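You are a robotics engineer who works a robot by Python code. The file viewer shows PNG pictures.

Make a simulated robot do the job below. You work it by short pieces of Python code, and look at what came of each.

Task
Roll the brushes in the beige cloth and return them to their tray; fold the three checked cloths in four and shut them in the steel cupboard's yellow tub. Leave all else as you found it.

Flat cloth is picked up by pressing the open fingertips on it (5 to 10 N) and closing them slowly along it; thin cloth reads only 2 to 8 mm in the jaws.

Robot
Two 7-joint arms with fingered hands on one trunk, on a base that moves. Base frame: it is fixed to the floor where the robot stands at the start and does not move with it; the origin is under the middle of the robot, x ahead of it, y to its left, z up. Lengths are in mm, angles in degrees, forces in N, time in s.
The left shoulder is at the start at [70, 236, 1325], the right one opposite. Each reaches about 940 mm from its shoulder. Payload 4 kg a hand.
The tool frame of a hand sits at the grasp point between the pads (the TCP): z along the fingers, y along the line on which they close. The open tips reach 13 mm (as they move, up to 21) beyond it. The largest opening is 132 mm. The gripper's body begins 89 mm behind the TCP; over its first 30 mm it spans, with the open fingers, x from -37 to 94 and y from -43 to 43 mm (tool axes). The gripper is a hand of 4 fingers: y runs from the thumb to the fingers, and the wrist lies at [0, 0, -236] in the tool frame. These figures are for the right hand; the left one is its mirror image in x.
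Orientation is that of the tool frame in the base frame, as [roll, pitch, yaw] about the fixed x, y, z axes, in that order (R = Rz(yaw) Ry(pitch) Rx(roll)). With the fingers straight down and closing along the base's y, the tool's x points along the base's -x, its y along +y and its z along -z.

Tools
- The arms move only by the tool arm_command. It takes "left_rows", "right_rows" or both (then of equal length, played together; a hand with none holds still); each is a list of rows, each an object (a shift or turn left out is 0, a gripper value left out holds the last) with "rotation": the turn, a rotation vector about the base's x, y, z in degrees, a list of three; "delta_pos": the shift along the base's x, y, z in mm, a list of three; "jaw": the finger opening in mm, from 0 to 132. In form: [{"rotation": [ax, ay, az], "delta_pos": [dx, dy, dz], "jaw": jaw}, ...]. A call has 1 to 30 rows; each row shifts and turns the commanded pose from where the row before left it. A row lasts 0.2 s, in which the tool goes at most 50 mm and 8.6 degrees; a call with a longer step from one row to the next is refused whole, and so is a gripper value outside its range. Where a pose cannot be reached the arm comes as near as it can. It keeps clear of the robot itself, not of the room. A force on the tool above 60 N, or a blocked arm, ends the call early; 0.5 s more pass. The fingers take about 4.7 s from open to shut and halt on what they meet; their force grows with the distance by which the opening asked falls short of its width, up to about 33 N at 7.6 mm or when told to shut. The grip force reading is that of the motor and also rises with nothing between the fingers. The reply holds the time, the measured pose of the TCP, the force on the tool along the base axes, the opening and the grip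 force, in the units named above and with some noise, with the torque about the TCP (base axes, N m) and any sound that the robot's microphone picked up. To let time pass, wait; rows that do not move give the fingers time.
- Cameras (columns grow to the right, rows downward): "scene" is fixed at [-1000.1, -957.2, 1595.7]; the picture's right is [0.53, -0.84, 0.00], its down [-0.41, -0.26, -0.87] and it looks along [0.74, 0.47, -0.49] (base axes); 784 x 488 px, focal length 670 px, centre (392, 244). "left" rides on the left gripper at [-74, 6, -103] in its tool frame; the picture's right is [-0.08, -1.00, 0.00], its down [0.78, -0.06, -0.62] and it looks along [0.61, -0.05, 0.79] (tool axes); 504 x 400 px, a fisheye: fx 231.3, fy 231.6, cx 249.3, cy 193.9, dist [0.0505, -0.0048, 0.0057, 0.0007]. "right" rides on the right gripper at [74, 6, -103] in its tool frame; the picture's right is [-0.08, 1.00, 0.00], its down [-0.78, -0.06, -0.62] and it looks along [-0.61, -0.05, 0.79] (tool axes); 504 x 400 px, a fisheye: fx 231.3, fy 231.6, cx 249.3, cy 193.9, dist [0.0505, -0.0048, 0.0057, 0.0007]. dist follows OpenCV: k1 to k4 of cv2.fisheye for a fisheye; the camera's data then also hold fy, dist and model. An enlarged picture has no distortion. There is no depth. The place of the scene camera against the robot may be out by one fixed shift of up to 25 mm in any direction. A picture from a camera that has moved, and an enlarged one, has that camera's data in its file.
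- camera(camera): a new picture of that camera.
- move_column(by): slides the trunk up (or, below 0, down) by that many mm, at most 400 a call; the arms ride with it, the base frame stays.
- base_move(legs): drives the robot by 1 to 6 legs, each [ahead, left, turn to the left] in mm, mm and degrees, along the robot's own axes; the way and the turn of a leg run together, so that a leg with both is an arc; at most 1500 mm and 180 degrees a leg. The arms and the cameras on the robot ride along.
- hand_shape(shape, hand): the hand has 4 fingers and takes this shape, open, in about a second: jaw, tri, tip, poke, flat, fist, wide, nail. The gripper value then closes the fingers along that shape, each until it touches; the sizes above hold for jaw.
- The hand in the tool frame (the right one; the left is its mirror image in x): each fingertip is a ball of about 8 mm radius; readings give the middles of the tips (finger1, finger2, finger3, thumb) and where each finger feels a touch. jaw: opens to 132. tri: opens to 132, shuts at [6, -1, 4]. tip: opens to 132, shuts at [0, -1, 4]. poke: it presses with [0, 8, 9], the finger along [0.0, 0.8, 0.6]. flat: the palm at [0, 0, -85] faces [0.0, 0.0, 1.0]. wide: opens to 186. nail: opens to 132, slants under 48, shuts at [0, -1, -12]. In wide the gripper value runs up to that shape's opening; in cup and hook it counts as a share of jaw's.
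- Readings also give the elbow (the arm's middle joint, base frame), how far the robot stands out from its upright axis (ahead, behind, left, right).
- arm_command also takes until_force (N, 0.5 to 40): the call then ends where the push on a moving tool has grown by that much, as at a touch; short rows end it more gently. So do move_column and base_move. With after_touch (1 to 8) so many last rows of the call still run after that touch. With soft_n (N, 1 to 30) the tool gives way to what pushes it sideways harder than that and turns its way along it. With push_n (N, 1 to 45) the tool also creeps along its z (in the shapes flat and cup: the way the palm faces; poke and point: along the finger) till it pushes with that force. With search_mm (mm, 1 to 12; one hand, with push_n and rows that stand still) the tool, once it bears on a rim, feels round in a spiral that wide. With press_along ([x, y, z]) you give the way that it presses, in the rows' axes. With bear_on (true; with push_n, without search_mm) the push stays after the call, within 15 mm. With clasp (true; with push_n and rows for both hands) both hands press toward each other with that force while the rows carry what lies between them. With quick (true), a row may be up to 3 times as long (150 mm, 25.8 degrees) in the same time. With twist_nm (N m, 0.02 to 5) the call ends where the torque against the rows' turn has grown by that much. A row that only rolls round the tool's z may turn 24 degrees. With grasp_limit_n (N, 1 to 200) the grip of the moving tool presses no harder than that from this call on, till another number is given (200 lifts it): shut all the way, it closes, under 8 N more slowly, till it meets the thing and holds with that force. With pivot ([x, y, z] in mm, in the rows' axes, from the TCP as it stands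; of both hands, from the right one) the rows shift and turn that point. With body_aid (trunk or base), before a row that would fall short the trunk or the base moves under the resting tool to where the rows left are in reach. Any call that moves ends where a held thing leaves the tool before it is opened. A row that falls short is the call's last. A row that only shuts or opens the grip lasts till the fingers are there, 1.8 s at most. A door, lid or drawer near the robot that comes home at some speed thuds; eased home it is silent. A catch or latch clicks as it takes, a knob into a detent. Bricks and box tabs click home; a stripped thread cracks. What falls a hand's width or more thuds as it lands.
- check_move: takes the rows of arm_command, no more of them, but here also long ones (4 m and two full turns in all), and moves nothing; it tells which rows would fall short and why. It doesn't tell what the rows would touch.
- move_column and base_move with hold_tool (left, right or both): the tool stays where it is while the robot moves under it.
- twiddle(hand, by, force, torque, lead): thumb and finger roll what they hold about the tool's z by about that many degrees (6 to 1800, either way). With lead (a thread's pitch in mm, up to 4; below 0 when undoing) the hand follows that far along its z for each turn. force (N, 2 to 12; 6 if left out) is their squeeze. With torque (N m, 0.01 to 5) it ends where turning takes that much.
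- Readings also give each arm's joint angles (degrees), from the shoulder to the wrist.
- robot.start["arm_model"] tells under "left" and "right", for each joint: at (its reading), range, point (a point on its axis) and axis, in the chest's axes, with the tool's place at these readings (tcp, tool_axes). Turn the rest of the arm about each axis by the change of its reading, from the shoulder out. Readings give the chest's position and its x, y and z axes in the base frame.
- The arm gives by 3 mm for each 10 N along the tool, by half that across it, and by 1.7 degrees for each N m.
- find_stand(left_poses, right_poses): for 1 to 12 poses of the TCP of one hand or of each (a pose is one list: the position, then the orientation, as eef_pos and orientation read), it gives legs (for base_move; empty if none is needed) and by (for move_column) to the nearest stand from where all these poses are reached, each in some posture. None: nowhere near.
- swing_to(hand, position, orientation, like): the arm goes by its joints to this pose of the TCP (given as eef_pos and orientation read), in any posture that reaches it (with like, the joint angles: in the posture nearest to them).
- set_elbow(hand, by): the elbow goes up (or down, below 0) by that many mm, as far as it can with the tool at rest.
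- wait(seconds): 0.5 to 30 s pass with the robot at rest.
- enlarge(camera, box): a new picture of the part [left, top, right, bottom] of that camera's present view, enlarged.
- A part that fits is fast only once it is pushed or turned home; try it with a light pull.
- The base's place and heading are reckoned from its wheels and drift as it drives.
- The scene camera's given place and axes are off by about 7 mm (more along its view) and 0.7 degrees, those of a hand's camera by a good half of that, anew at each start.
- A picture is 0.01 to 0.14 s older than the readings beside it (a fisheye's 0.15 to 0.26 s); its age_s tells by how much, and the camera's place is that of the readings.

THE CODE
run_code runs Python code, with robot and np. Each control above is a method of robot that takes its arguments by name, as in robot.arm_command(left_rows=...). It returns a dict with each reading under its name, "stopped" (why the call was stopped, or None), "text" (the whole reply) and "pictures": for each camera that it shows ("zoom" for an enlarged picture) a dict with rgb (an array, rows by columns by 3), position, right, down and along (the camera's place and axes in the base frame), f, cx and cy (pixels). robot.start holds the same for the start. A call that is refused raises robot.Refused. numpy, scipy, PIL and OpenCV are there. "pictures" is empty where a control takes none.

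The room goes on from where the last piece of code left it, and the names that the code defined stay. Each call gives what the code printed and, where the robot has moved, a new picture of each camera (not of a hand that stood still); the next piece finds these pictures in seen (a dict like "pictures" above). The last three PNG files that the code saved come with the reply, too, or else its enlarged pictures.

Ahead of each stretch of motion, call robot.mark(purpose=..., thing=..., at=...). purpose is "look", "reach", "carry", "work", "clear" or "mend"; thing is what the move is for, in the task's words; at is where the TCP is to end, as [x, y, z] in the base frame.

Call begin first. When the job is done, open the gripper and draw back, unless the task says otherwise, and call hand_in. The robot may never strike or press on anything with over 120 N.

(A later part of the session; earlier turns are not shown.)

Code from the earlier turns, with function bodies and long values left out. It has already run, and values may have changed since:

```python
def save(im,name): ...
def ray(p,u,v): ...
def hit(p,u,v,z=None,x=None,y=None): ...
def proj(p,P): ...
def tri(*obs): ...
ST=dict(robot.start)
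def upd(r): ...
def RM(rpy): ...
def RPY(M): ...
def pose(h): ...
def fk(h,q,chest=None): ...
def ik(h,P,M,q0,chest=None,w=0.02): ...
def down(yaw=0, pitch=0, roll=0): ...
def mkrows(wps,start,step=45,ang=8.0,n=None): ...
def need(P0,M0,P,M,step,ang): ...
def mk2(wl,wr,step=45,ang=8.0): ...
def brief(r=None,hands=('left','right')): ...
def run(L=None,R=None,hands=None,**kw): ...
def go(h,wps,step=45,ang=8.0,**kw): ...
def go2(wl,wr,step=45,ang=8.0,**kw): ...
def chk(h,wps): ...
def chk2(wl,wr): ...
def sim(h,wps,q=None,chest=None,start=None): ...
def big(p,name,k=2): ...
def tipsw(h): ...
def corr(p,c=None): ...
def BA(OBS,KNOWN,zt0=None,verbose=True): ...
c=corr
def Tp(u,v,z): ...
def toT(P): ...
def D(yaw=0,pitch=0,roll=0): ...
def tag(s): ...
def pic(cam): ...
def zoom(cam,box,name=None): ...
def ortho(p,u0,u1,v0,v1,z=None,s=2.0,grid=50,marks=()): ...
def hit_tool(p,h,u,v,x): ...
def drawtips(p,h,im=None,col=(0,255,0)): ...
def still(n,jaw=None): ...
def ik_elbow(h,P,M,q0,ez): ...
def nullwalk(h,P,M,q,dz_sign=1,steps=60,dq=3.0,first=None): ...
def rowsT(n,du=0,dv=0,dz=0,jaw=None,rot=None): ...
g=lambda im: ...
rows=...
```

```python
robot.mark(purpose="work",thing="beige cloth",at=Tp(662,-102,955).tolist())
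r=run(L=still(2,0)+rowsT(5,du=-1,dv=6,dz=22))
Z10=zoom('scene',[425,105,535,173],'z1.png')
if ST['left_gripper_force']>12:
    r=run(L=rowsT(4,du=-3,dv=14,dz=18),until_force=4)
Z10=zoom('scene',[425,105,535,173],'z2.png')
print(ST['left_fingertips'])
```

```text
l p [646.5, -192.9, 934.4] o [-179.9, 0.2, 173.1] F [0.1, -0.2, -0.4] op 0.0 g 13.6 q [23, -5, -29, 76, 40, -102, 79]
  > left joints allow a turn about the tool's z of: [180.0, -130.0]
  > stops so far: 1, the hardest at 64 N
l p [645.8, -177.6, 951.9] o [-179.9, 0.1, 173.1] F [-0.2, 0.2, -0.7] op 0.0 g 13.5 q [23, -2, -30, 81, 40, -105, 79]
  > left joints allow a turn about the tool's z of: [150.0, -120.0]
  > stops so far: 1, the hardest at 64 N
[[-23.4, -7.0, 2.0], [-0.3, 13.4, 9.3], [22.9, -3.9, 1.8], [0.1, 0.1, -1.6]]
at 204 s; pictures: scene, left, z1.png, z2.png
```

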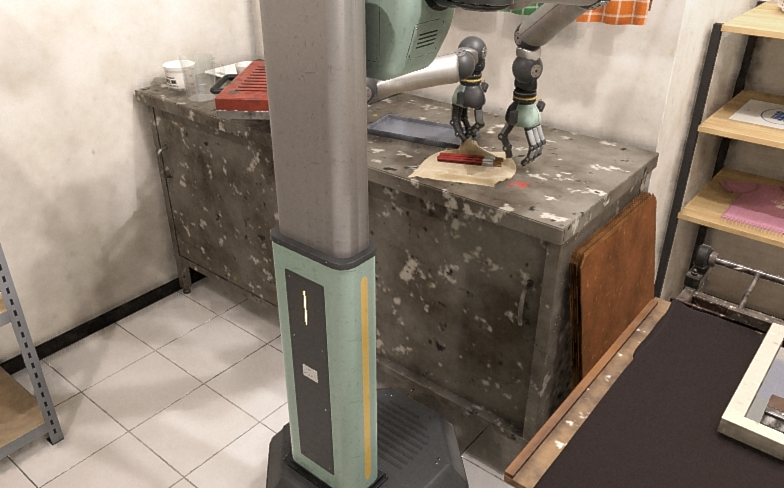

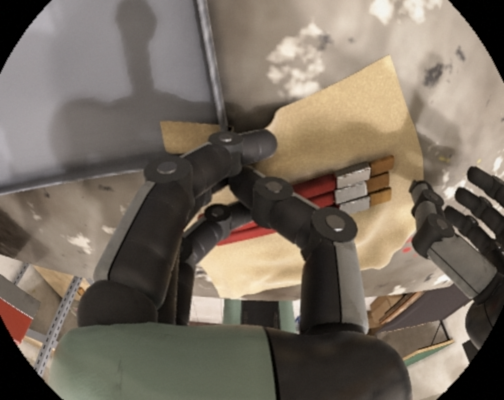

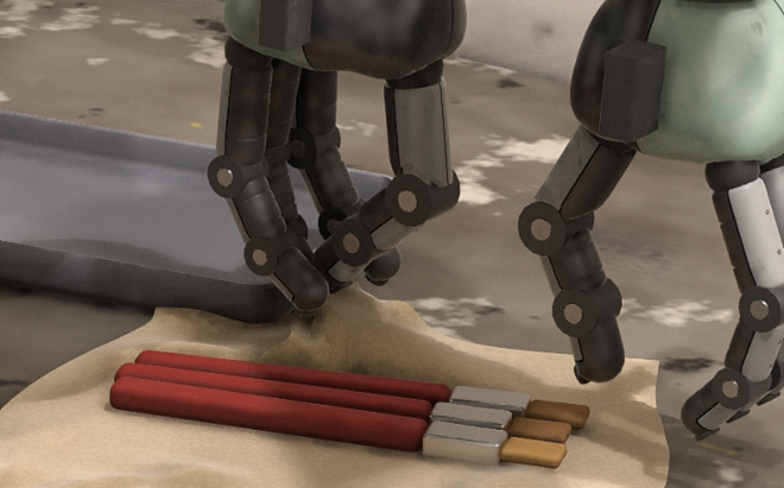

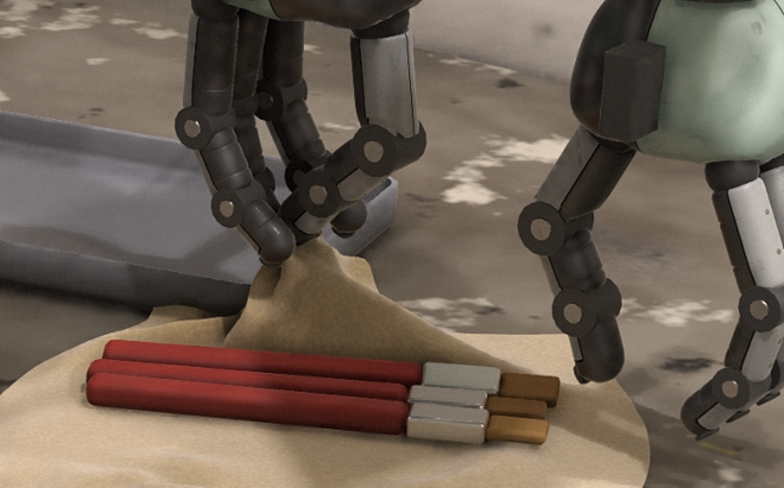

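```python
r=run(L=rowsT(4,du=-8,dv=0,dz=24,rot=[0,-5,0]),until_force=3)
Z10=zoom('scene',[405,95,535,176],'z2.png')
a=zoom('left',[100,60,320,260],'z1.png')
```

```text
l p [637.0, -177.5, 976.3] o [-179.9, 4.6, 173.1] F [0.3, 0.0, -1.4] op 0.0 g 29.9 q [22, 2, -34, 90, 42, -107, 82]
  > left joints allow a turn about the tool's z of: [160.0, -110.0]
  > stops so far: 1, the hardest at 64 N
at 206 s; pictures: scene, left, z2.png, z1.png
```

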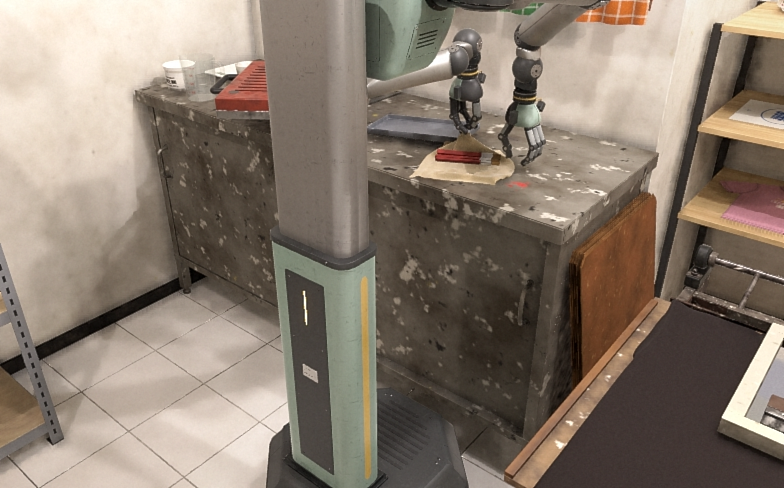

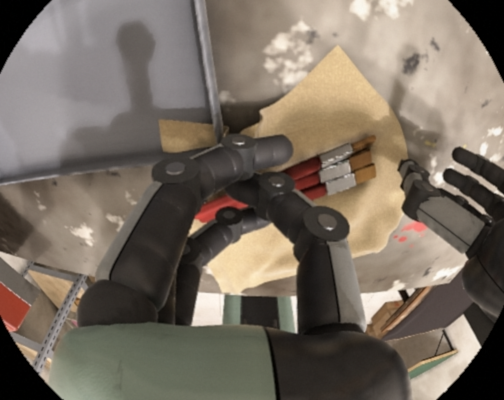

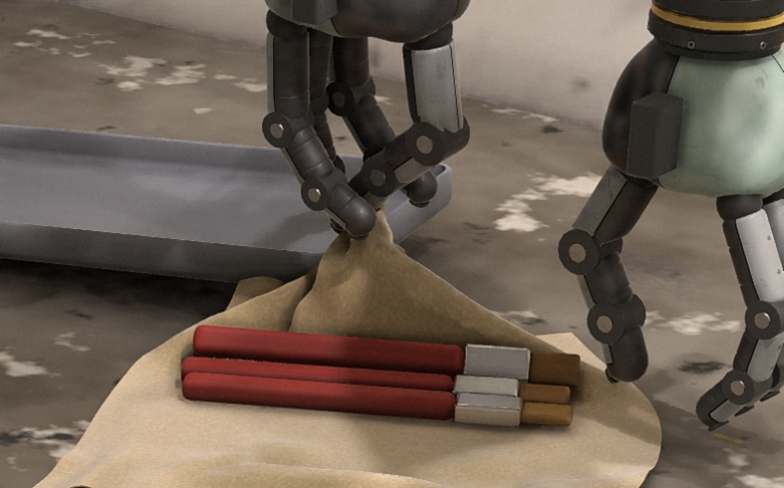

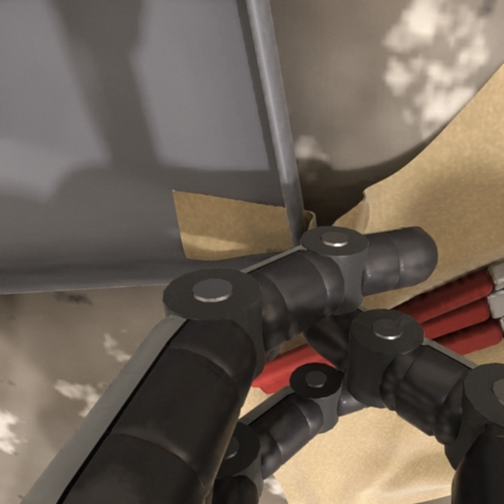

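```python
robot.mark(purpose="mend",thing="beige cloth",at=Tp(664,-135,922).tolist())
Z10=zoom('scene',[425,125,485,162],'z3.png')
r=go('left',[(Tp(660,-108,950),D(0,2),None,3),(Tp(665,-128,925),D(0,0),None,3)])
r=run(L=still(2,36)+rowsT(3,du=15,dv=25,dz=25,jaw=30))
Z10=zoom('scene',[385,105,555,211],'z2.png')
a=pic('left');b=pic('right')
save(np.hstack([ortho(a,500,780,-280,20,z=904,s=2.2),ortho(b,500,780,-380,-80,z=904,s=2.2)]),'z1.png')
```

```text
l p [645.5, -207.0, 925.1] o [179.8, 0.3, 173.0] F [0.2, 0.8, 0.4] op 52.2 g 13.4 q [24, -6, -30, 74, 40, -99, 80]
  > left joints allow a turn about the tool's z of: [350.0, -130.0]
  > stops so far: 1, the hardest at 64 N
l p [663.3, -183.5, 950.3] o [179.9, 0.4, 173.0] F [0.2, -0.3, -0.1] op 29.0 g 0.1 q [26, -4, -28, 76, 40, -103, 78]
  > left joints allow a turn about the tool's z of: [220.0, -130.0]
  > stops so far: 1, the hardest at 64 N
at 209 s; pictures: scene, left, z3.png, z2.png, z1.png
```

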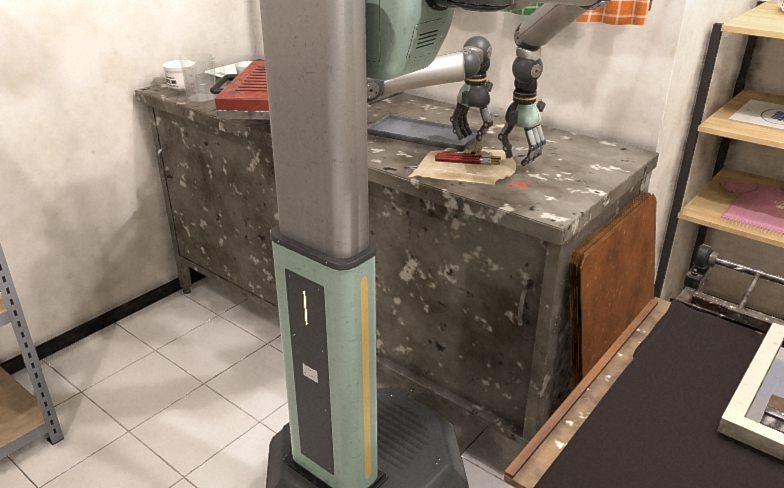

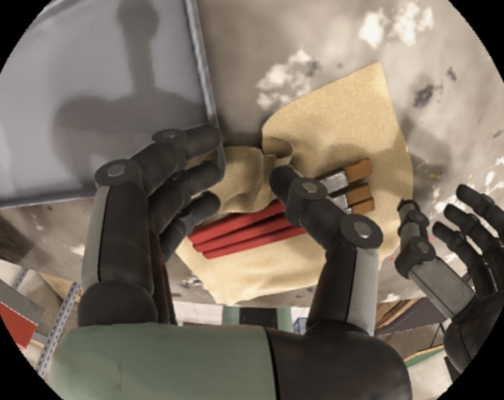

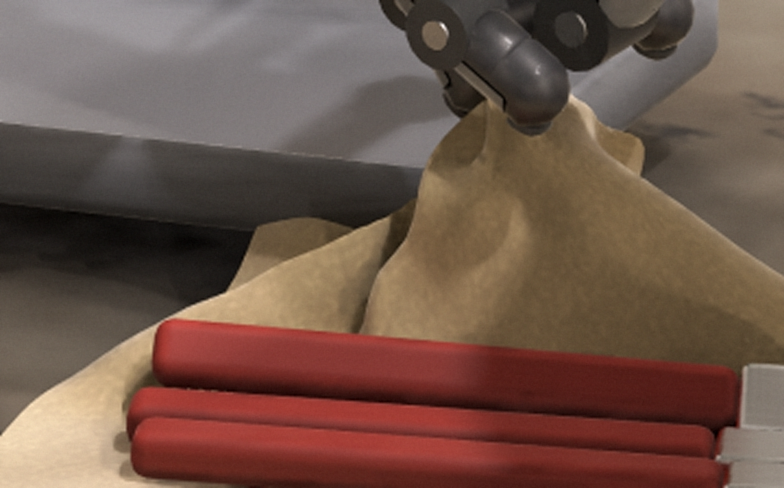

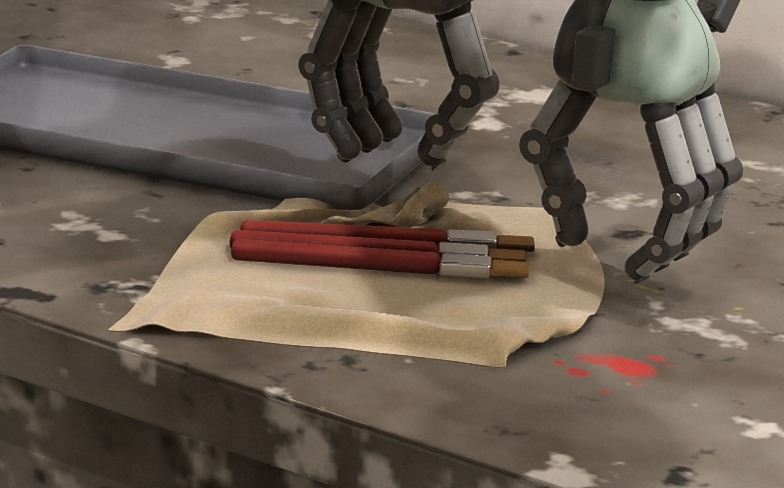

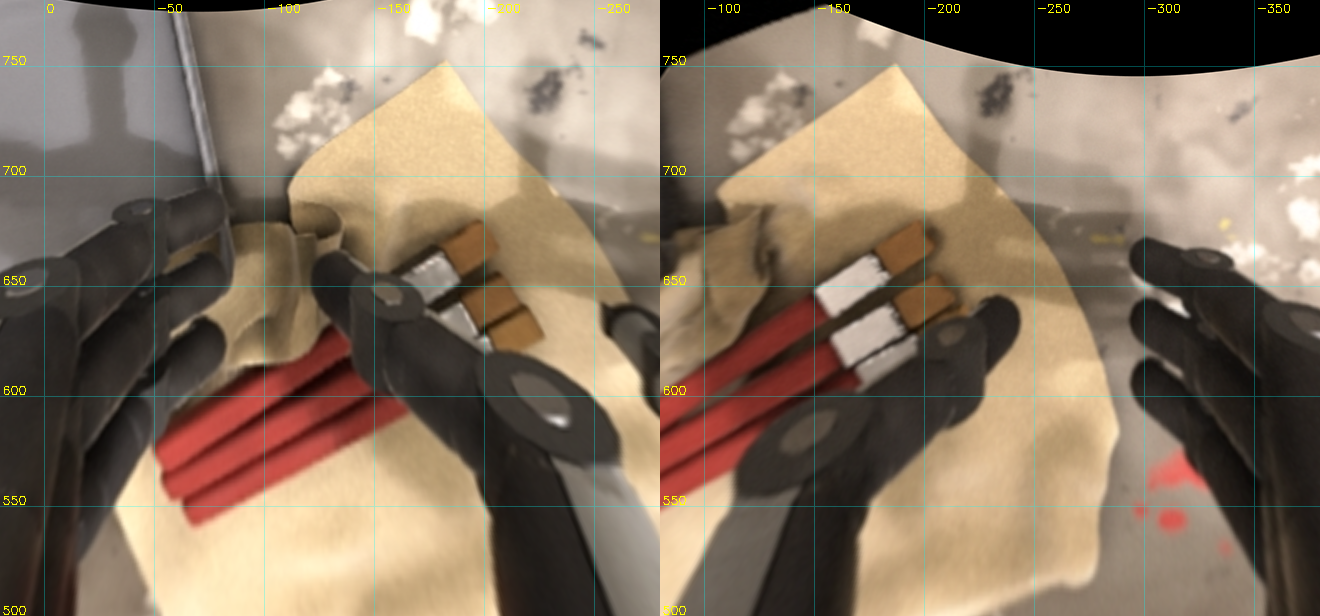

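```python
wl=[(Tp(695,-50,958),D(4,2),24),(Tp(700,-15,958),D(7,0),24),(None,None,24)]
wr=[(Tp(690,-230,945),D(190,0),6,4),(Tp(731,-182,940),D(200,0),6,3),(Tp(731,-182,919),D(200,0),6,2)]
r=chk2(wl+[(None,None),(None,None)],wr+[(Tp(700,-235,916),D(188,0)),(Tp(664,-283,916),D(172,0))])
if 'every row' in r['text']:
    r=go2(wl,wr)
    r=run(R=still(3),push_n=5)
    r=run(R=rowsT(5,du=-31,dv=-53,rot=[0,0,-12])+rowsT(5,du=-34,dv=-46,rot=[0,0,-14]),push_n=5)
Z10=zoom('scene',[385,105,555,211],'z2.png')
a=pic('left');b=pic('right')
save(np.hstack([ortho(a,500,780,-280,20,z=904,s=2.2),ortho(b,500,780,-380,-80,z=904,s=2.2)]),'z1.png')
```

```text
every row is in reach
left fingertips at the last pose, as now bent (base frame): [[717.0, -76.0, 953.0], [694.0, -77.0, 952.0], [671.0, -76.0, 953.0], [694.0, -123.0, 955.0]]
right fingertips at the last pose, as now bent (base frame): [[640.0, -394.0, 911.0], [617.0, -388.0, 911.0], [595.0, -382.0, 911.0], [632.0, -333.0, 912.0]]
l p [693.3, -99.7, 957.5] o [-179.9, 0.1, -179.9] F [0.2, -0.1, -0.1] op 24.2 g 0.1 q [27, 1, -20, 77, 40, -104, 76]
r p [703.4, -269.0, 919.3] o [-179.8, 0.0, 12.8] F [0.7, -0.9, 0.5] op 7.0 g 0.1 q [78, -14, -132, 32, -56, 24, -142]
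  > left joints allow a turn about the tool's z of: [340.0, -130.0]
  > right joints allow a turn about the tool's z of: [330.0, -40.0]
  > stops so far: 1, the hardest at 64 N
r p [703.4, -268.6, 917.8] o [-179.8, 0.0, 12.7] F [-0.1, -0.4, 6.0] op 7.2 g 0.1 q [77, -14, -133, 31, -56, 25, -142]
  > right joints allow a turn about the tool's z of: [330.0, -40.0]
  > stops so far: 1, the hardest at 64 N
r p [625.9, -359.8, 917.6] o [-179.5, -0.1, -13.3] F [1.0, 0.1, 5.6] op 6.2 g 0.0 q [80, 14, -117, 72, -59, 0, -114]
  > right joints allow a turn about the tool's z of: [310.0, -70.0]
  > stops so far: 1, the hardest at 64 N
at 216 s; pictures: scene, right, left, z2.png, z1.png
```

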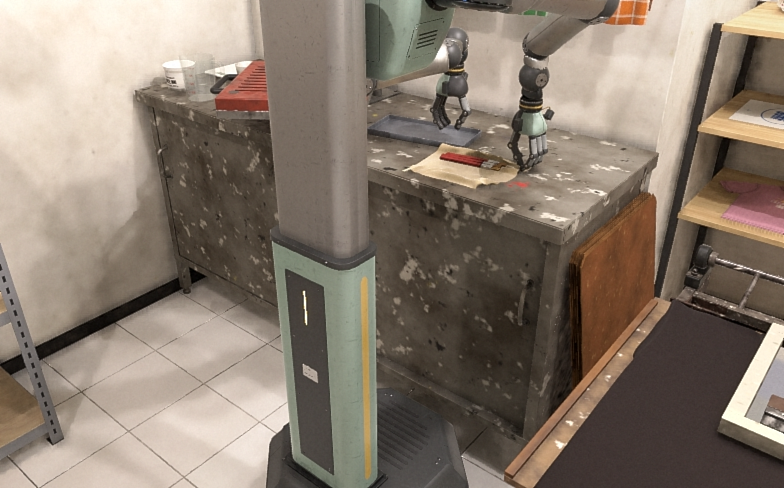

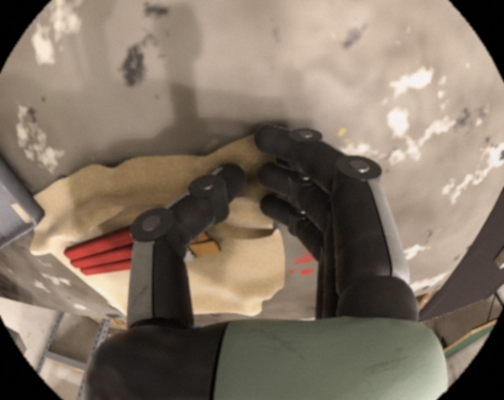

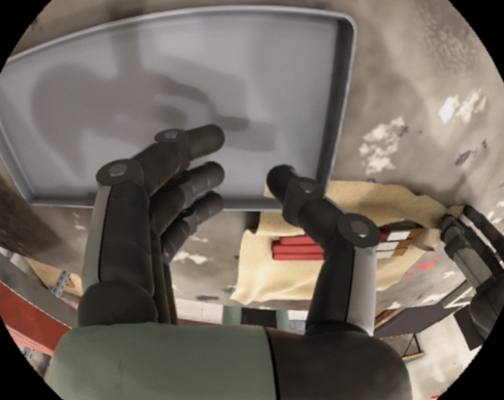

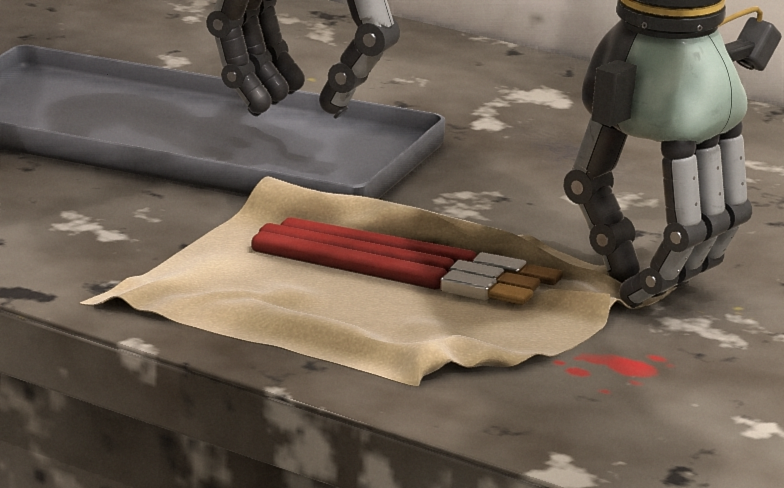

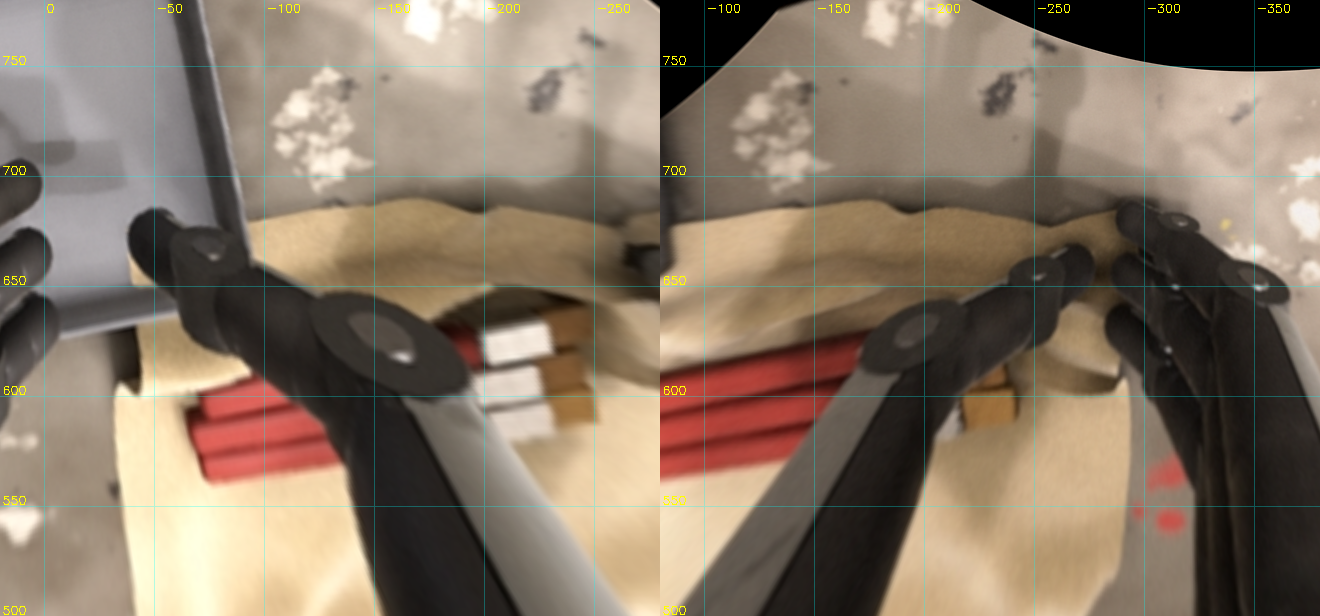

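```python
wl=[(Tp(702,-50,955),D(9,0,-8),22),(Tp(704,-79,942),D(10,0,-12),22),(None,None,22)]
wr=[(Tp(663,-270,945),D(176,0,5),6,2),(Tp(663,-165,945),D(180,0,20),6,4),(Tp(663,-147,928),D(180,0,22),6,2)]
r=chk2(wl+[(Tp(704,-79,921),None),(Tp(704,-75,985),D(10,3,-12))],wr+[(Tp(663,-147,917),None),(None,None)])
if 'every row' in r['text']:
    r=go2(wl,wr)
Z10=zoom('scene',[385,95,555,201],'z2.png')
a=pic('left');b=pic('right')
save(np.hstack([ortho(a,550,830,-280,20,z=920,s=2.2,marks=toT(tipsw('left'))),ortho(b,550,830,-300,0,z=904,s=2.2,marks=toT(tipsw('right')))]),'z1.png')
```

```text
every row is in reach
left fingertips at the last pose, as now bent (base frame): [[713.0, -139.0, 977.0], [690.0, -140.0, 976.0], [667.0, -141.0, 975.0], [692.0, -181.0, 986.0]]
right fingertips at the last pose, as now bent (base frame): [[663.0, -236.0, 905.0], [641.0, -233.0, 905.0], [618.0, -230.0, 905.0], [643.0, -211.0, 915.0]]
l p [690.7, -161.5, 942.5] o [-168.1, -2.3, -177.4] F [0.1, 0.1, 0.2] op 22.5 g 0.0 q [27, -10, -7, 72, 40, -99, 71]
r p [641.5, -224.4, 925.1] o [-158.3, 0.1, -6.7] F [1.0, -1.4, 0.8] op 5.8 g 0.0 q [75, 12, -111, 70, -44, 6, -121]
  > left joints allow a turn about the tool's z of: [60.0, -140.0]
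  > right joints allow a turn about the tool's z of: [360.0, -70.0]
  > stops so far: 1, the hardest at 64 N
at 219 s; pictures: scene, right, left, z2.png, z1.png
```

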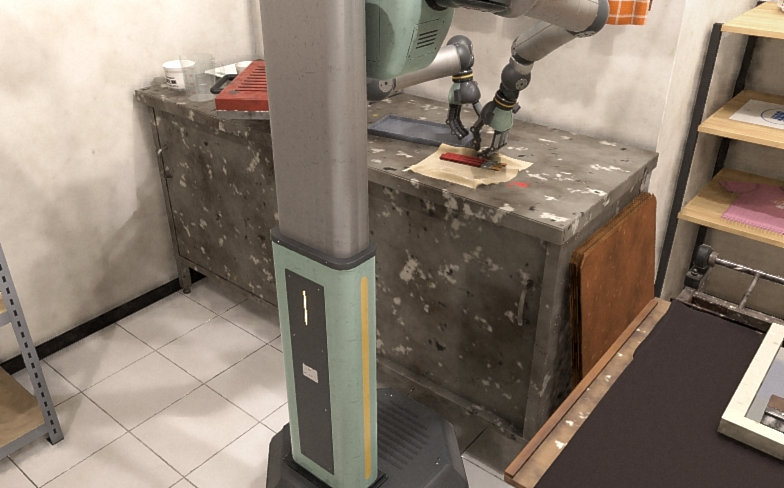

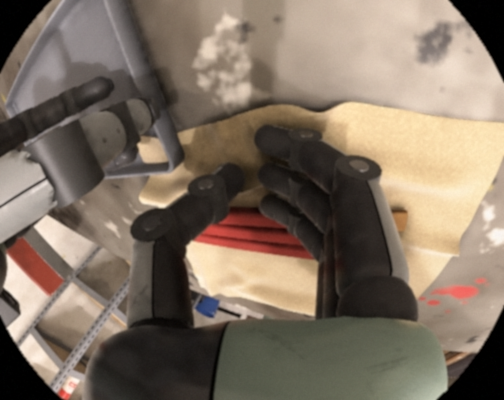

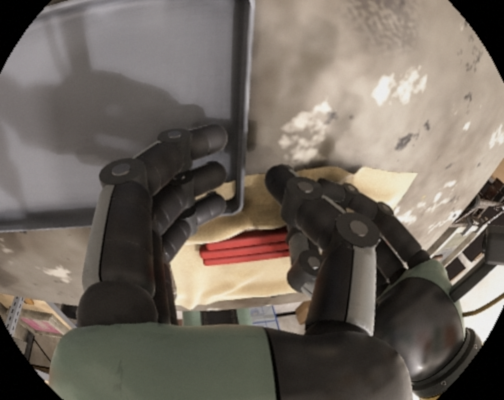

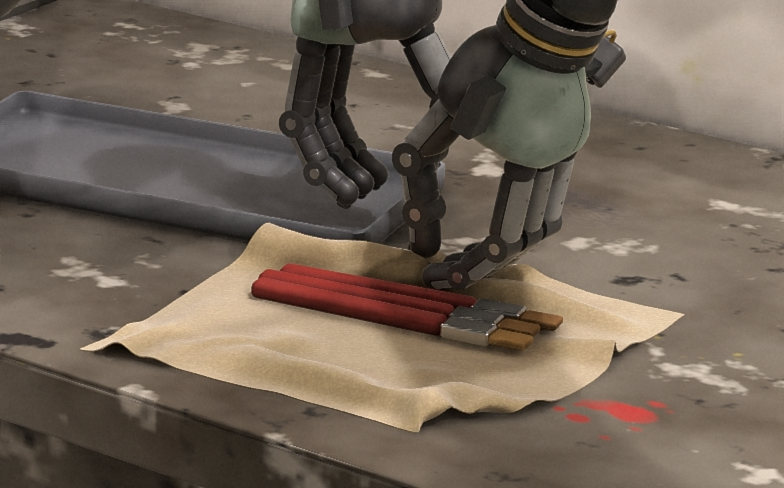

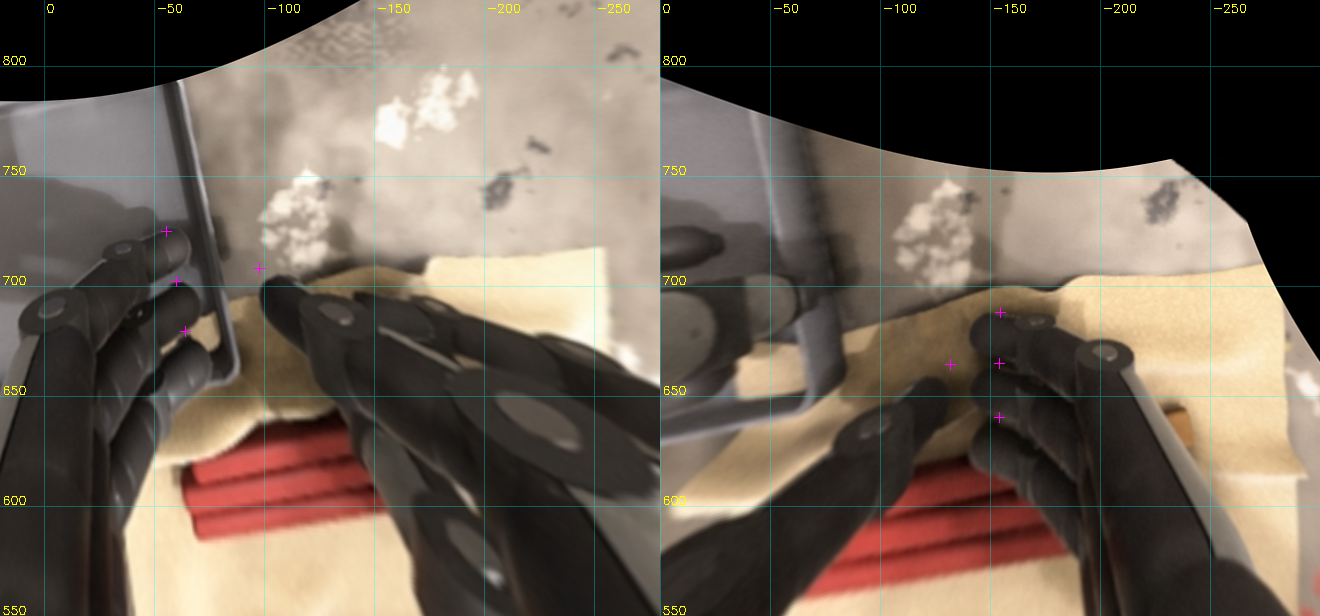

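```python
r=go2([(Tp(703,-78,924),D(12,0,-10),22,3)],[(Tp(672,-145,922),D(180,0,20),6,3)])
r=run(L=still(2,0),grasp_limit_n=33)
r=run(R=still(5),push_n=22,press_along=[0,0,-1],bear_on=True)
print(toT(pose('left')[0]),toT(tipsw('right')))
robot.mark(purpose="mend",thing="tray",at=Tp(703,-78,970).tolist())
r=run(L=rowsT(8,du=0,dv=-6,dz=45),until_force=12,hands=['left','right'])
print(toT(pose('left')[0]))
Z10=zoom('scene',[405,95,535,176],'z2.png')
```

```text
l p [688.4, -162.7, 923.7] o [-170.2, -2.0, -174.9] F [0.2, 0.3, 0.1] op 22.5 g 0.1 q [26, -11, -8, 69, 41, -96, 73]
r p [650.1, -224.8, 922.1] o [-160.0, -0.2, -6.7] F [0.7, -1.3, 1.1] op 5.8 g 0.1 q [76, 10, -111, 66, -46, 6, -122]
  > left joints allow a turn about the tool's z of: [360.0, -60.0]
  > right joints allow a turn about the tool's z of: [360.0, -70.0]
  > stops so far: 1, the hardest at 64 N
l p [688.4, -162.8, 923.5] o [-170.3, -1.9, -174.9] F [0.2, -0.1, 0.2] op 0.0 g 32.8 q [26, -11, -8, 69, 41, -95, 73]
  > left joints allow a turn about the tool's z of: [360.0, -60.0]
  > stops so far: 1, the hardest at 64 N
r p [651.6, -224.7, 916.7] o [-159.7, -0.4, -6.7] F [-0.1, -2.1, 22.1] op 5.2 g 0.1 q [75, 9, -112, 64, -45, 7, -122]
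  > right joints allow a turn about the tool's z of: [360.0, -70.0]
  > stops so far: 1, the hardest at 64 N
[701.6 -78.8 924. ] [[ 696.8 -149.9  912.1]
 [ 674.  -150.   910. ]
 [ 651.2 -149.9  909.9]
 [ 674.1 -131.2  917.4]]
l p [687.4, -168.6, 968.4] o [-170.2, -2.0, -174.9] F [-0.4, 0.3, -1.0] op 0.0 g 33.0 q [28, -8, -14, 74, 43, -103, 76]
r p [652.0, -222.0, 920.2] o [-159.6, -0.3, -6.7] F [-0.2, 1.0, 22.5] op 5.5 g 0.1 q [75, 9, -112, 64, -45, 7, -122]
  > left joints allow a turn about the tool's z of: [100.0, -130.0]
  > stops so far: 1, the hardest at 64 N
[702.7 -84.8 968.4]
at 226 s; pictures: scene, right, left, z2.png
```

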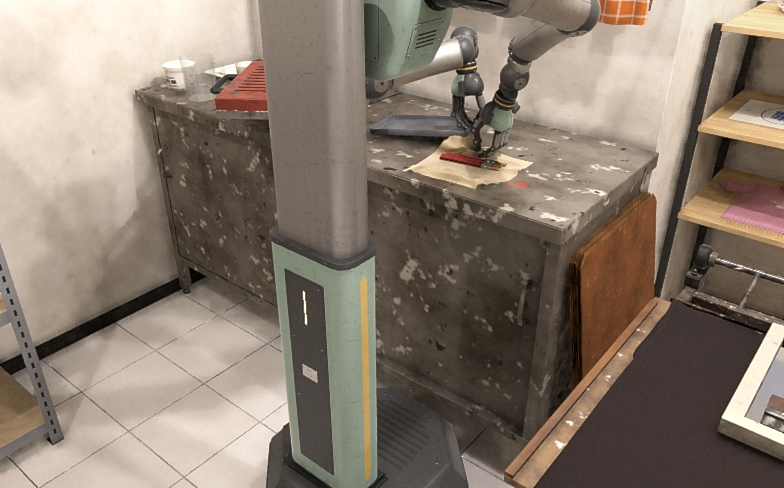

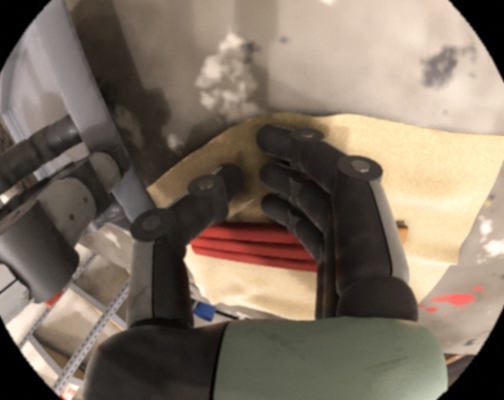

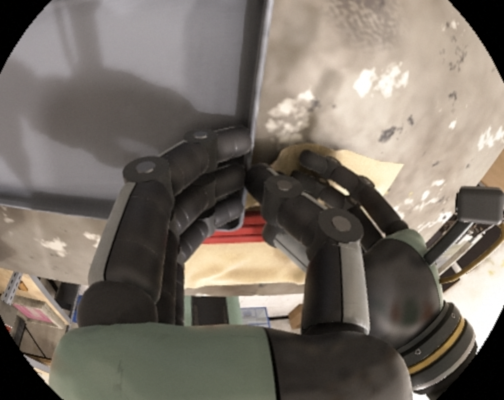

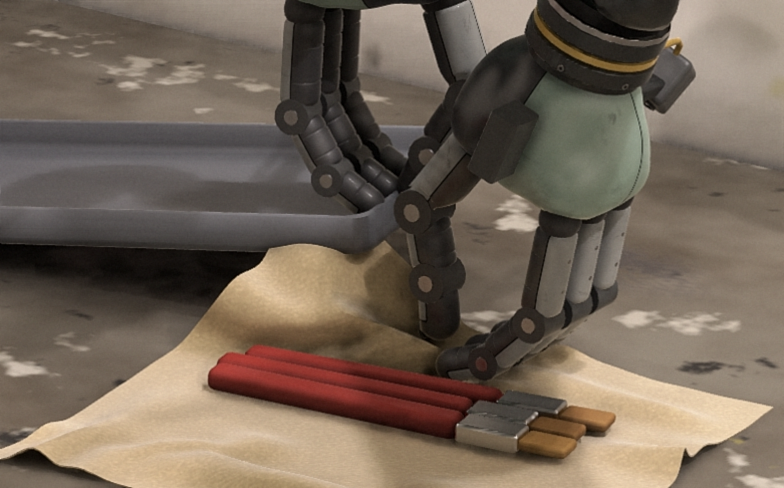

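```python
r=run(L=rowsT(8,du=4,dv=10,dz=24,rot=[0,-3,0]),until_force=12,hands=['left','right'])
print(toT(pose('left')[0]),ST['left_torque'])
Z10=zoom('scene',[405,95,535,176],'z2.png')
```

```text
l p [691.2, -160.3, 989.6] o [-169.8, 1.1, -174.7] F [0.1, -4.5, -6.7] op 0.0 g 33.0 q [26, -6, -16, 80, 44, -105, 76]
r p [652.0, -221.7, 920.2] o [-159.4, -0.4, -6.9] F [1.2, 2.9, 22.2] op 5.5 g 0.1 q [75, 9, -111, 65, -45, 7, -122]
  > left joints allow a turn about the tool's z of: [100.0, -120.0]
  > stops so far: 1, the hardest at 64 N
[705.5 -76.1 989.6] [-0.01, -0.08, 0.12]
at 229 s; pictures: scene, left, z2.png
```

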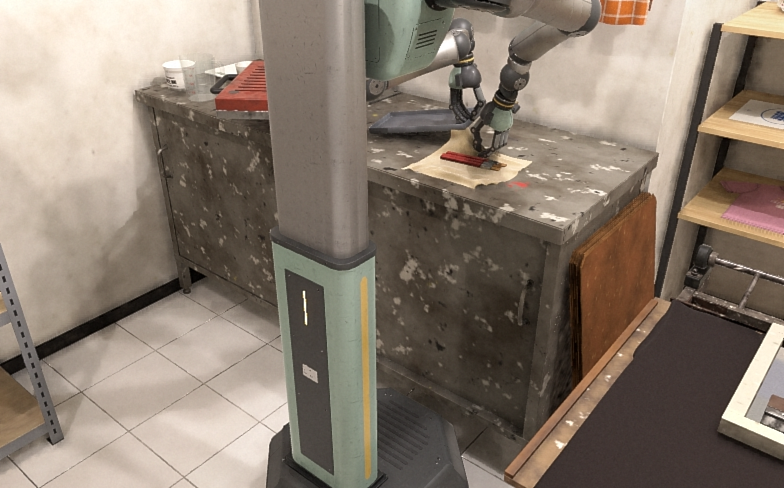

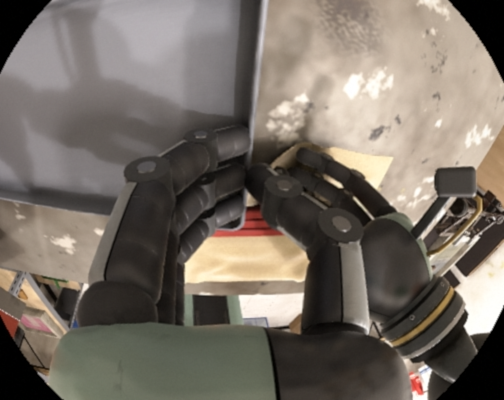

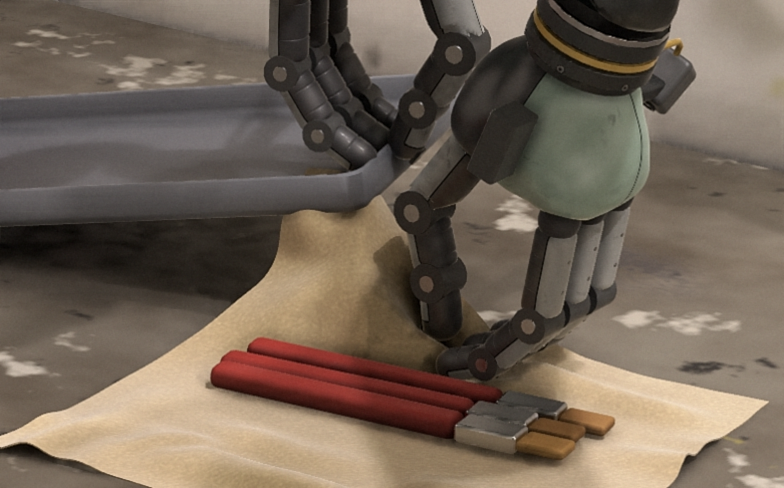

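```python
r=run(L=rowsT(7,du=1,dv=5,dz=12),until_force=9,hands=['left','right'])
print(toT(pose('left')[0]),ST['left_torque'])
Z10=zoom('scene',[425,100,515,156],'z2.png')
a=zoom('left',[130,120,310,280],'z1.png')
```

```text
l p [693.1, -154.8, 1004.4] o [-169.8, 1.1, -174.8] F [0.0, 0.0, -0.1] op 0.0 g 12.3 q [27, -4, -16, 81, 44, -107, 77]
r p [652.1, -224.7, 915.8] o [-159.8, -0.6, -7.2] F [0.1, -3.5, 22.7] op 5.5 g 0.1 q [75, 9, -112, 64, -45, 7, -122]
  > left joints allow a turn about the tool's z of: [110.0, -120.0]
  > stops so far: 1, the hardest at 64 N
[ 706.7  -70.4 1004.4] [0.0, 0.0, 0.0]
at 233 s; pictures: scene, left, z2.png, z1.png
```

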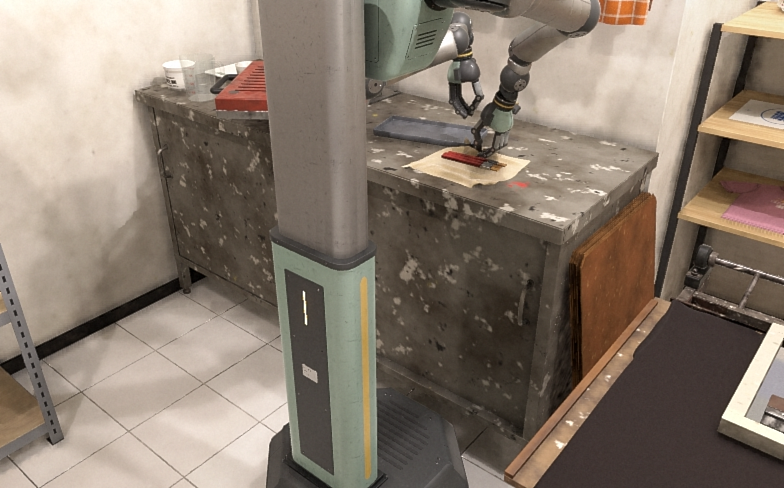

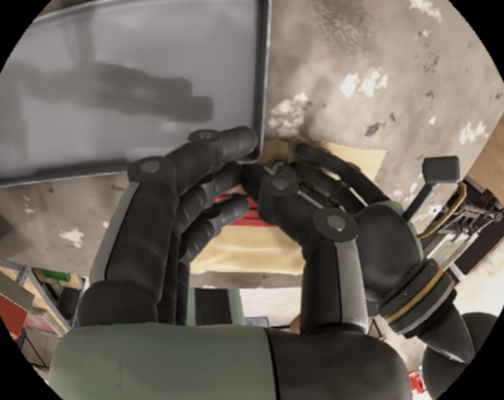

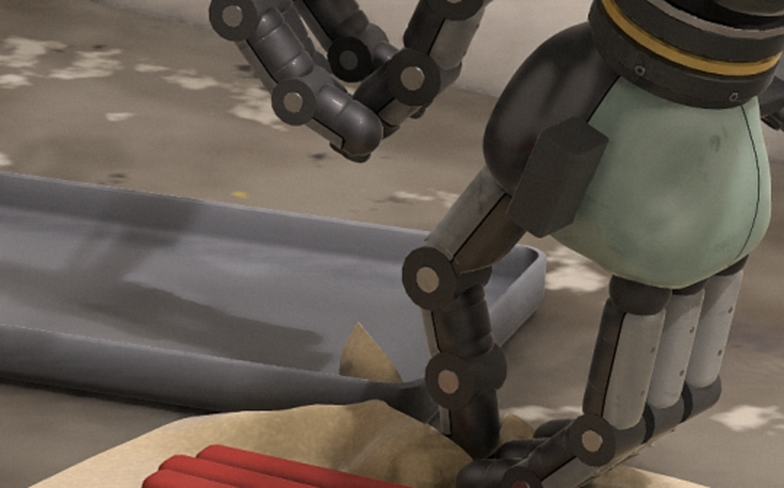

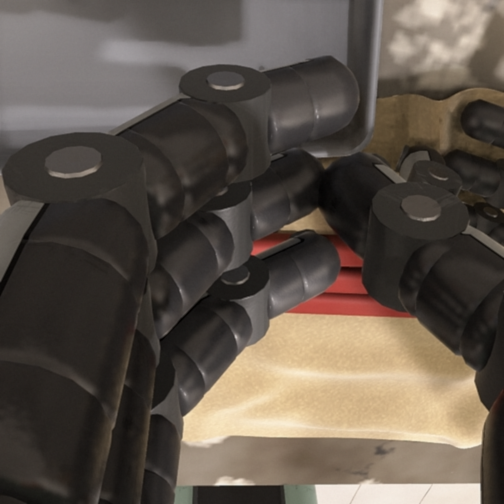

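```python
r=go('left',[(Tp(705,-78,975),D(8,0,-10),70,5)])
a=zoom('left',[160,90,340,250],'z1.png')
b=zoom('right',[90,80,290,250],'z3.png')
Z10=zoom('scene',[440,125,500,162],'z2.png')
```

```text
l p [691.1, -161.4, 974.9] o [-170.1, -1.4, -179.0] F [0.4, 0.1, -0.3] op 69.8 g 0.1 q [28, -7, -13, 75, 41, -104, 73]
  > left joints allow a turn about the tool's z of: [100.0, -130.0]
  > stops so far: 1, the hardest at 64 N
at 237 s; pictures: scene, left, z1.png, z3.png, z2.png
```

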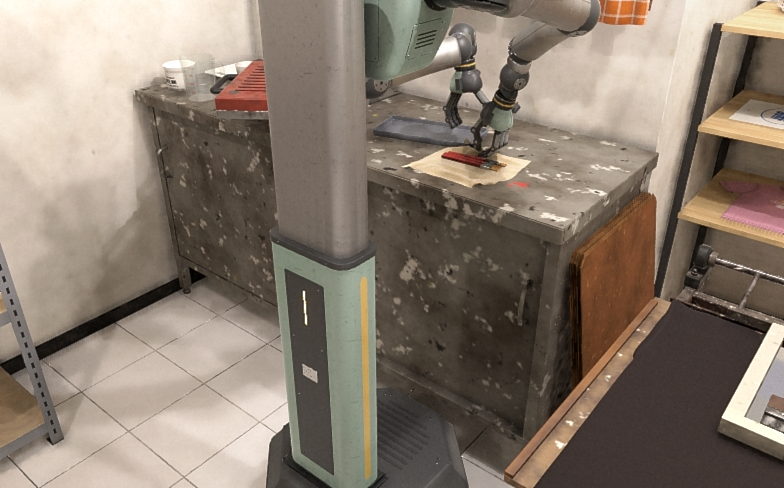

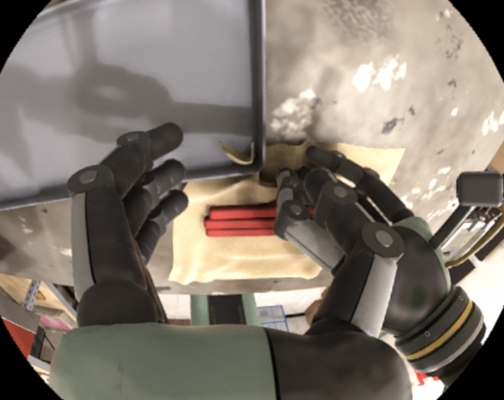

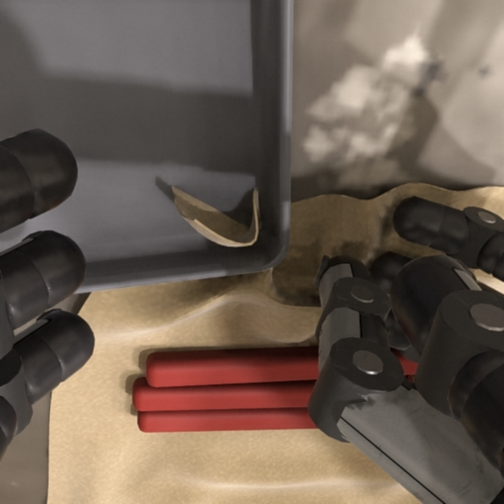

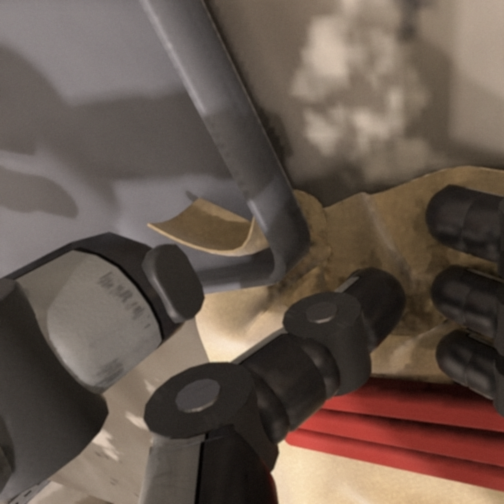

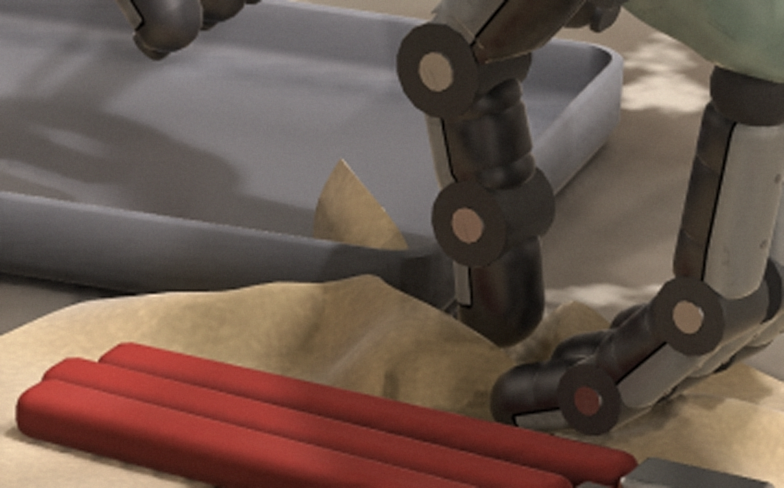

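```python
P,e=tri((c(a),175,188),(c(b),149,224),(c(Z10),343,160));print('tip',toT(P),e)
P,e=tri((c(a),238,245),(c(b),240,254));print('mid edge',toT(P),e)
print('base left',toT(hit(c(a),190,222,z=907)),toT(hit(c(b),194,198,z=907)),'base right',toT(hit(c(a),255,190,z=907)),toT(hit(c(a),225,232,z=907)))
print('tray corner rim',toT(hit(c(a),283,262,z=921)),toT(hit(c(b),300,272,z=921)),'near rim',toT(hit(c(a),100,285,z=921)),'end rim',toT(hit(c(a),290,20,z=921)))
print(toT(tipsw('left')),toT(tipsw('right')))
Z11=zoom('scene',[365,100,515,193],'z2.png')
```

```text
tip [700.3 -69.  929.8] [5.1, 5.3, 2.5]
mid edge [683.2 -89.5 920.8] [0.2, 0.2]
base left [681.9 -75.5 907. ] [692.7 -64.9 907. ] base right [696.2 -94.5 907. ] [679.6 -87.9 907. ]
tray corner rim [ 678.8 -105.7  921. ] [ 679.6 -108.8  921. ] near rim [663.7 -48.2 921. ] end rim [749.4 -88.5 921. ]
[[ 721.5  -32.8  962.4]
 [ 700.1  -36.   963. ]
 [ 677.3  -39.   963.7]
 [ 712.3 -121.1  979.9]] [[ 697.6 -150.5  912. ]
 [ 674.7 -150.9  911.2]
 [ 651.2 -150.6  910.2]
 [ 674.9 -128.7  920.3]]
at 237 s; pictures: z2.png
```

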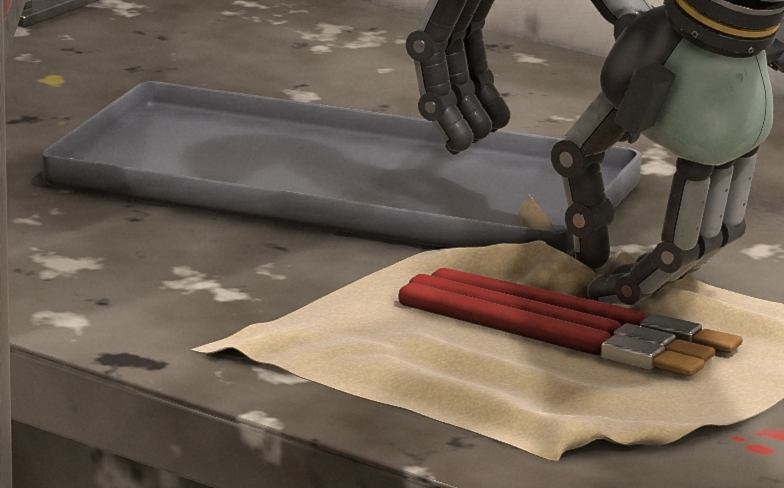

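```python
r=run(R=rowsT(5,du=0,dv=-36),push_n=10,press_along=[0,0,-1])
r=go('left',[(Tp(716,-97,945),D(14,0,0),22,6)])
a=pic('left');save(ortho(a,550,830,-280,20,z=921,s=2.5,marks=toT(tipsw('left'))),'z1.png');print(toT(tipsw('left')))
Z11=zoom('scene',[405,100,545,187],'z2.png')
```

```text
r p [647.1, -258.8, 921.5] o [-159.9, -0.4, -7.0] F [1.3, 0.1, 9.3] op 6.8 g 0.0 q [76, 14, -112, 70, -45, 6, -123]
  > right joints allow a turn about the tool's z of: [360.0, -70.0]
  > stops so far: 1, the hardest at 64 N
l p [699.0, -182.8, 944.8] o [-179.8, -0.1, -173.3] F [0.1, -0.1, 0.0] op 22.0 g 0.0 q [32, -8, -23, 64, 44, -98, 83]
  > left joints allow a turn about the tool's z of: [360.0, -80.0]
  > stops so far: 1, the hardest at 64 N
[[ 733.3  -72.6  939.4]
 [ 711.5  -79.4  939.3]
 [ 688.8  -84.2  939.8]
 [ 721.7 -116.5  941. ]]
at 241 s; pictures: scene, right, left, z1.png, z2.png
```

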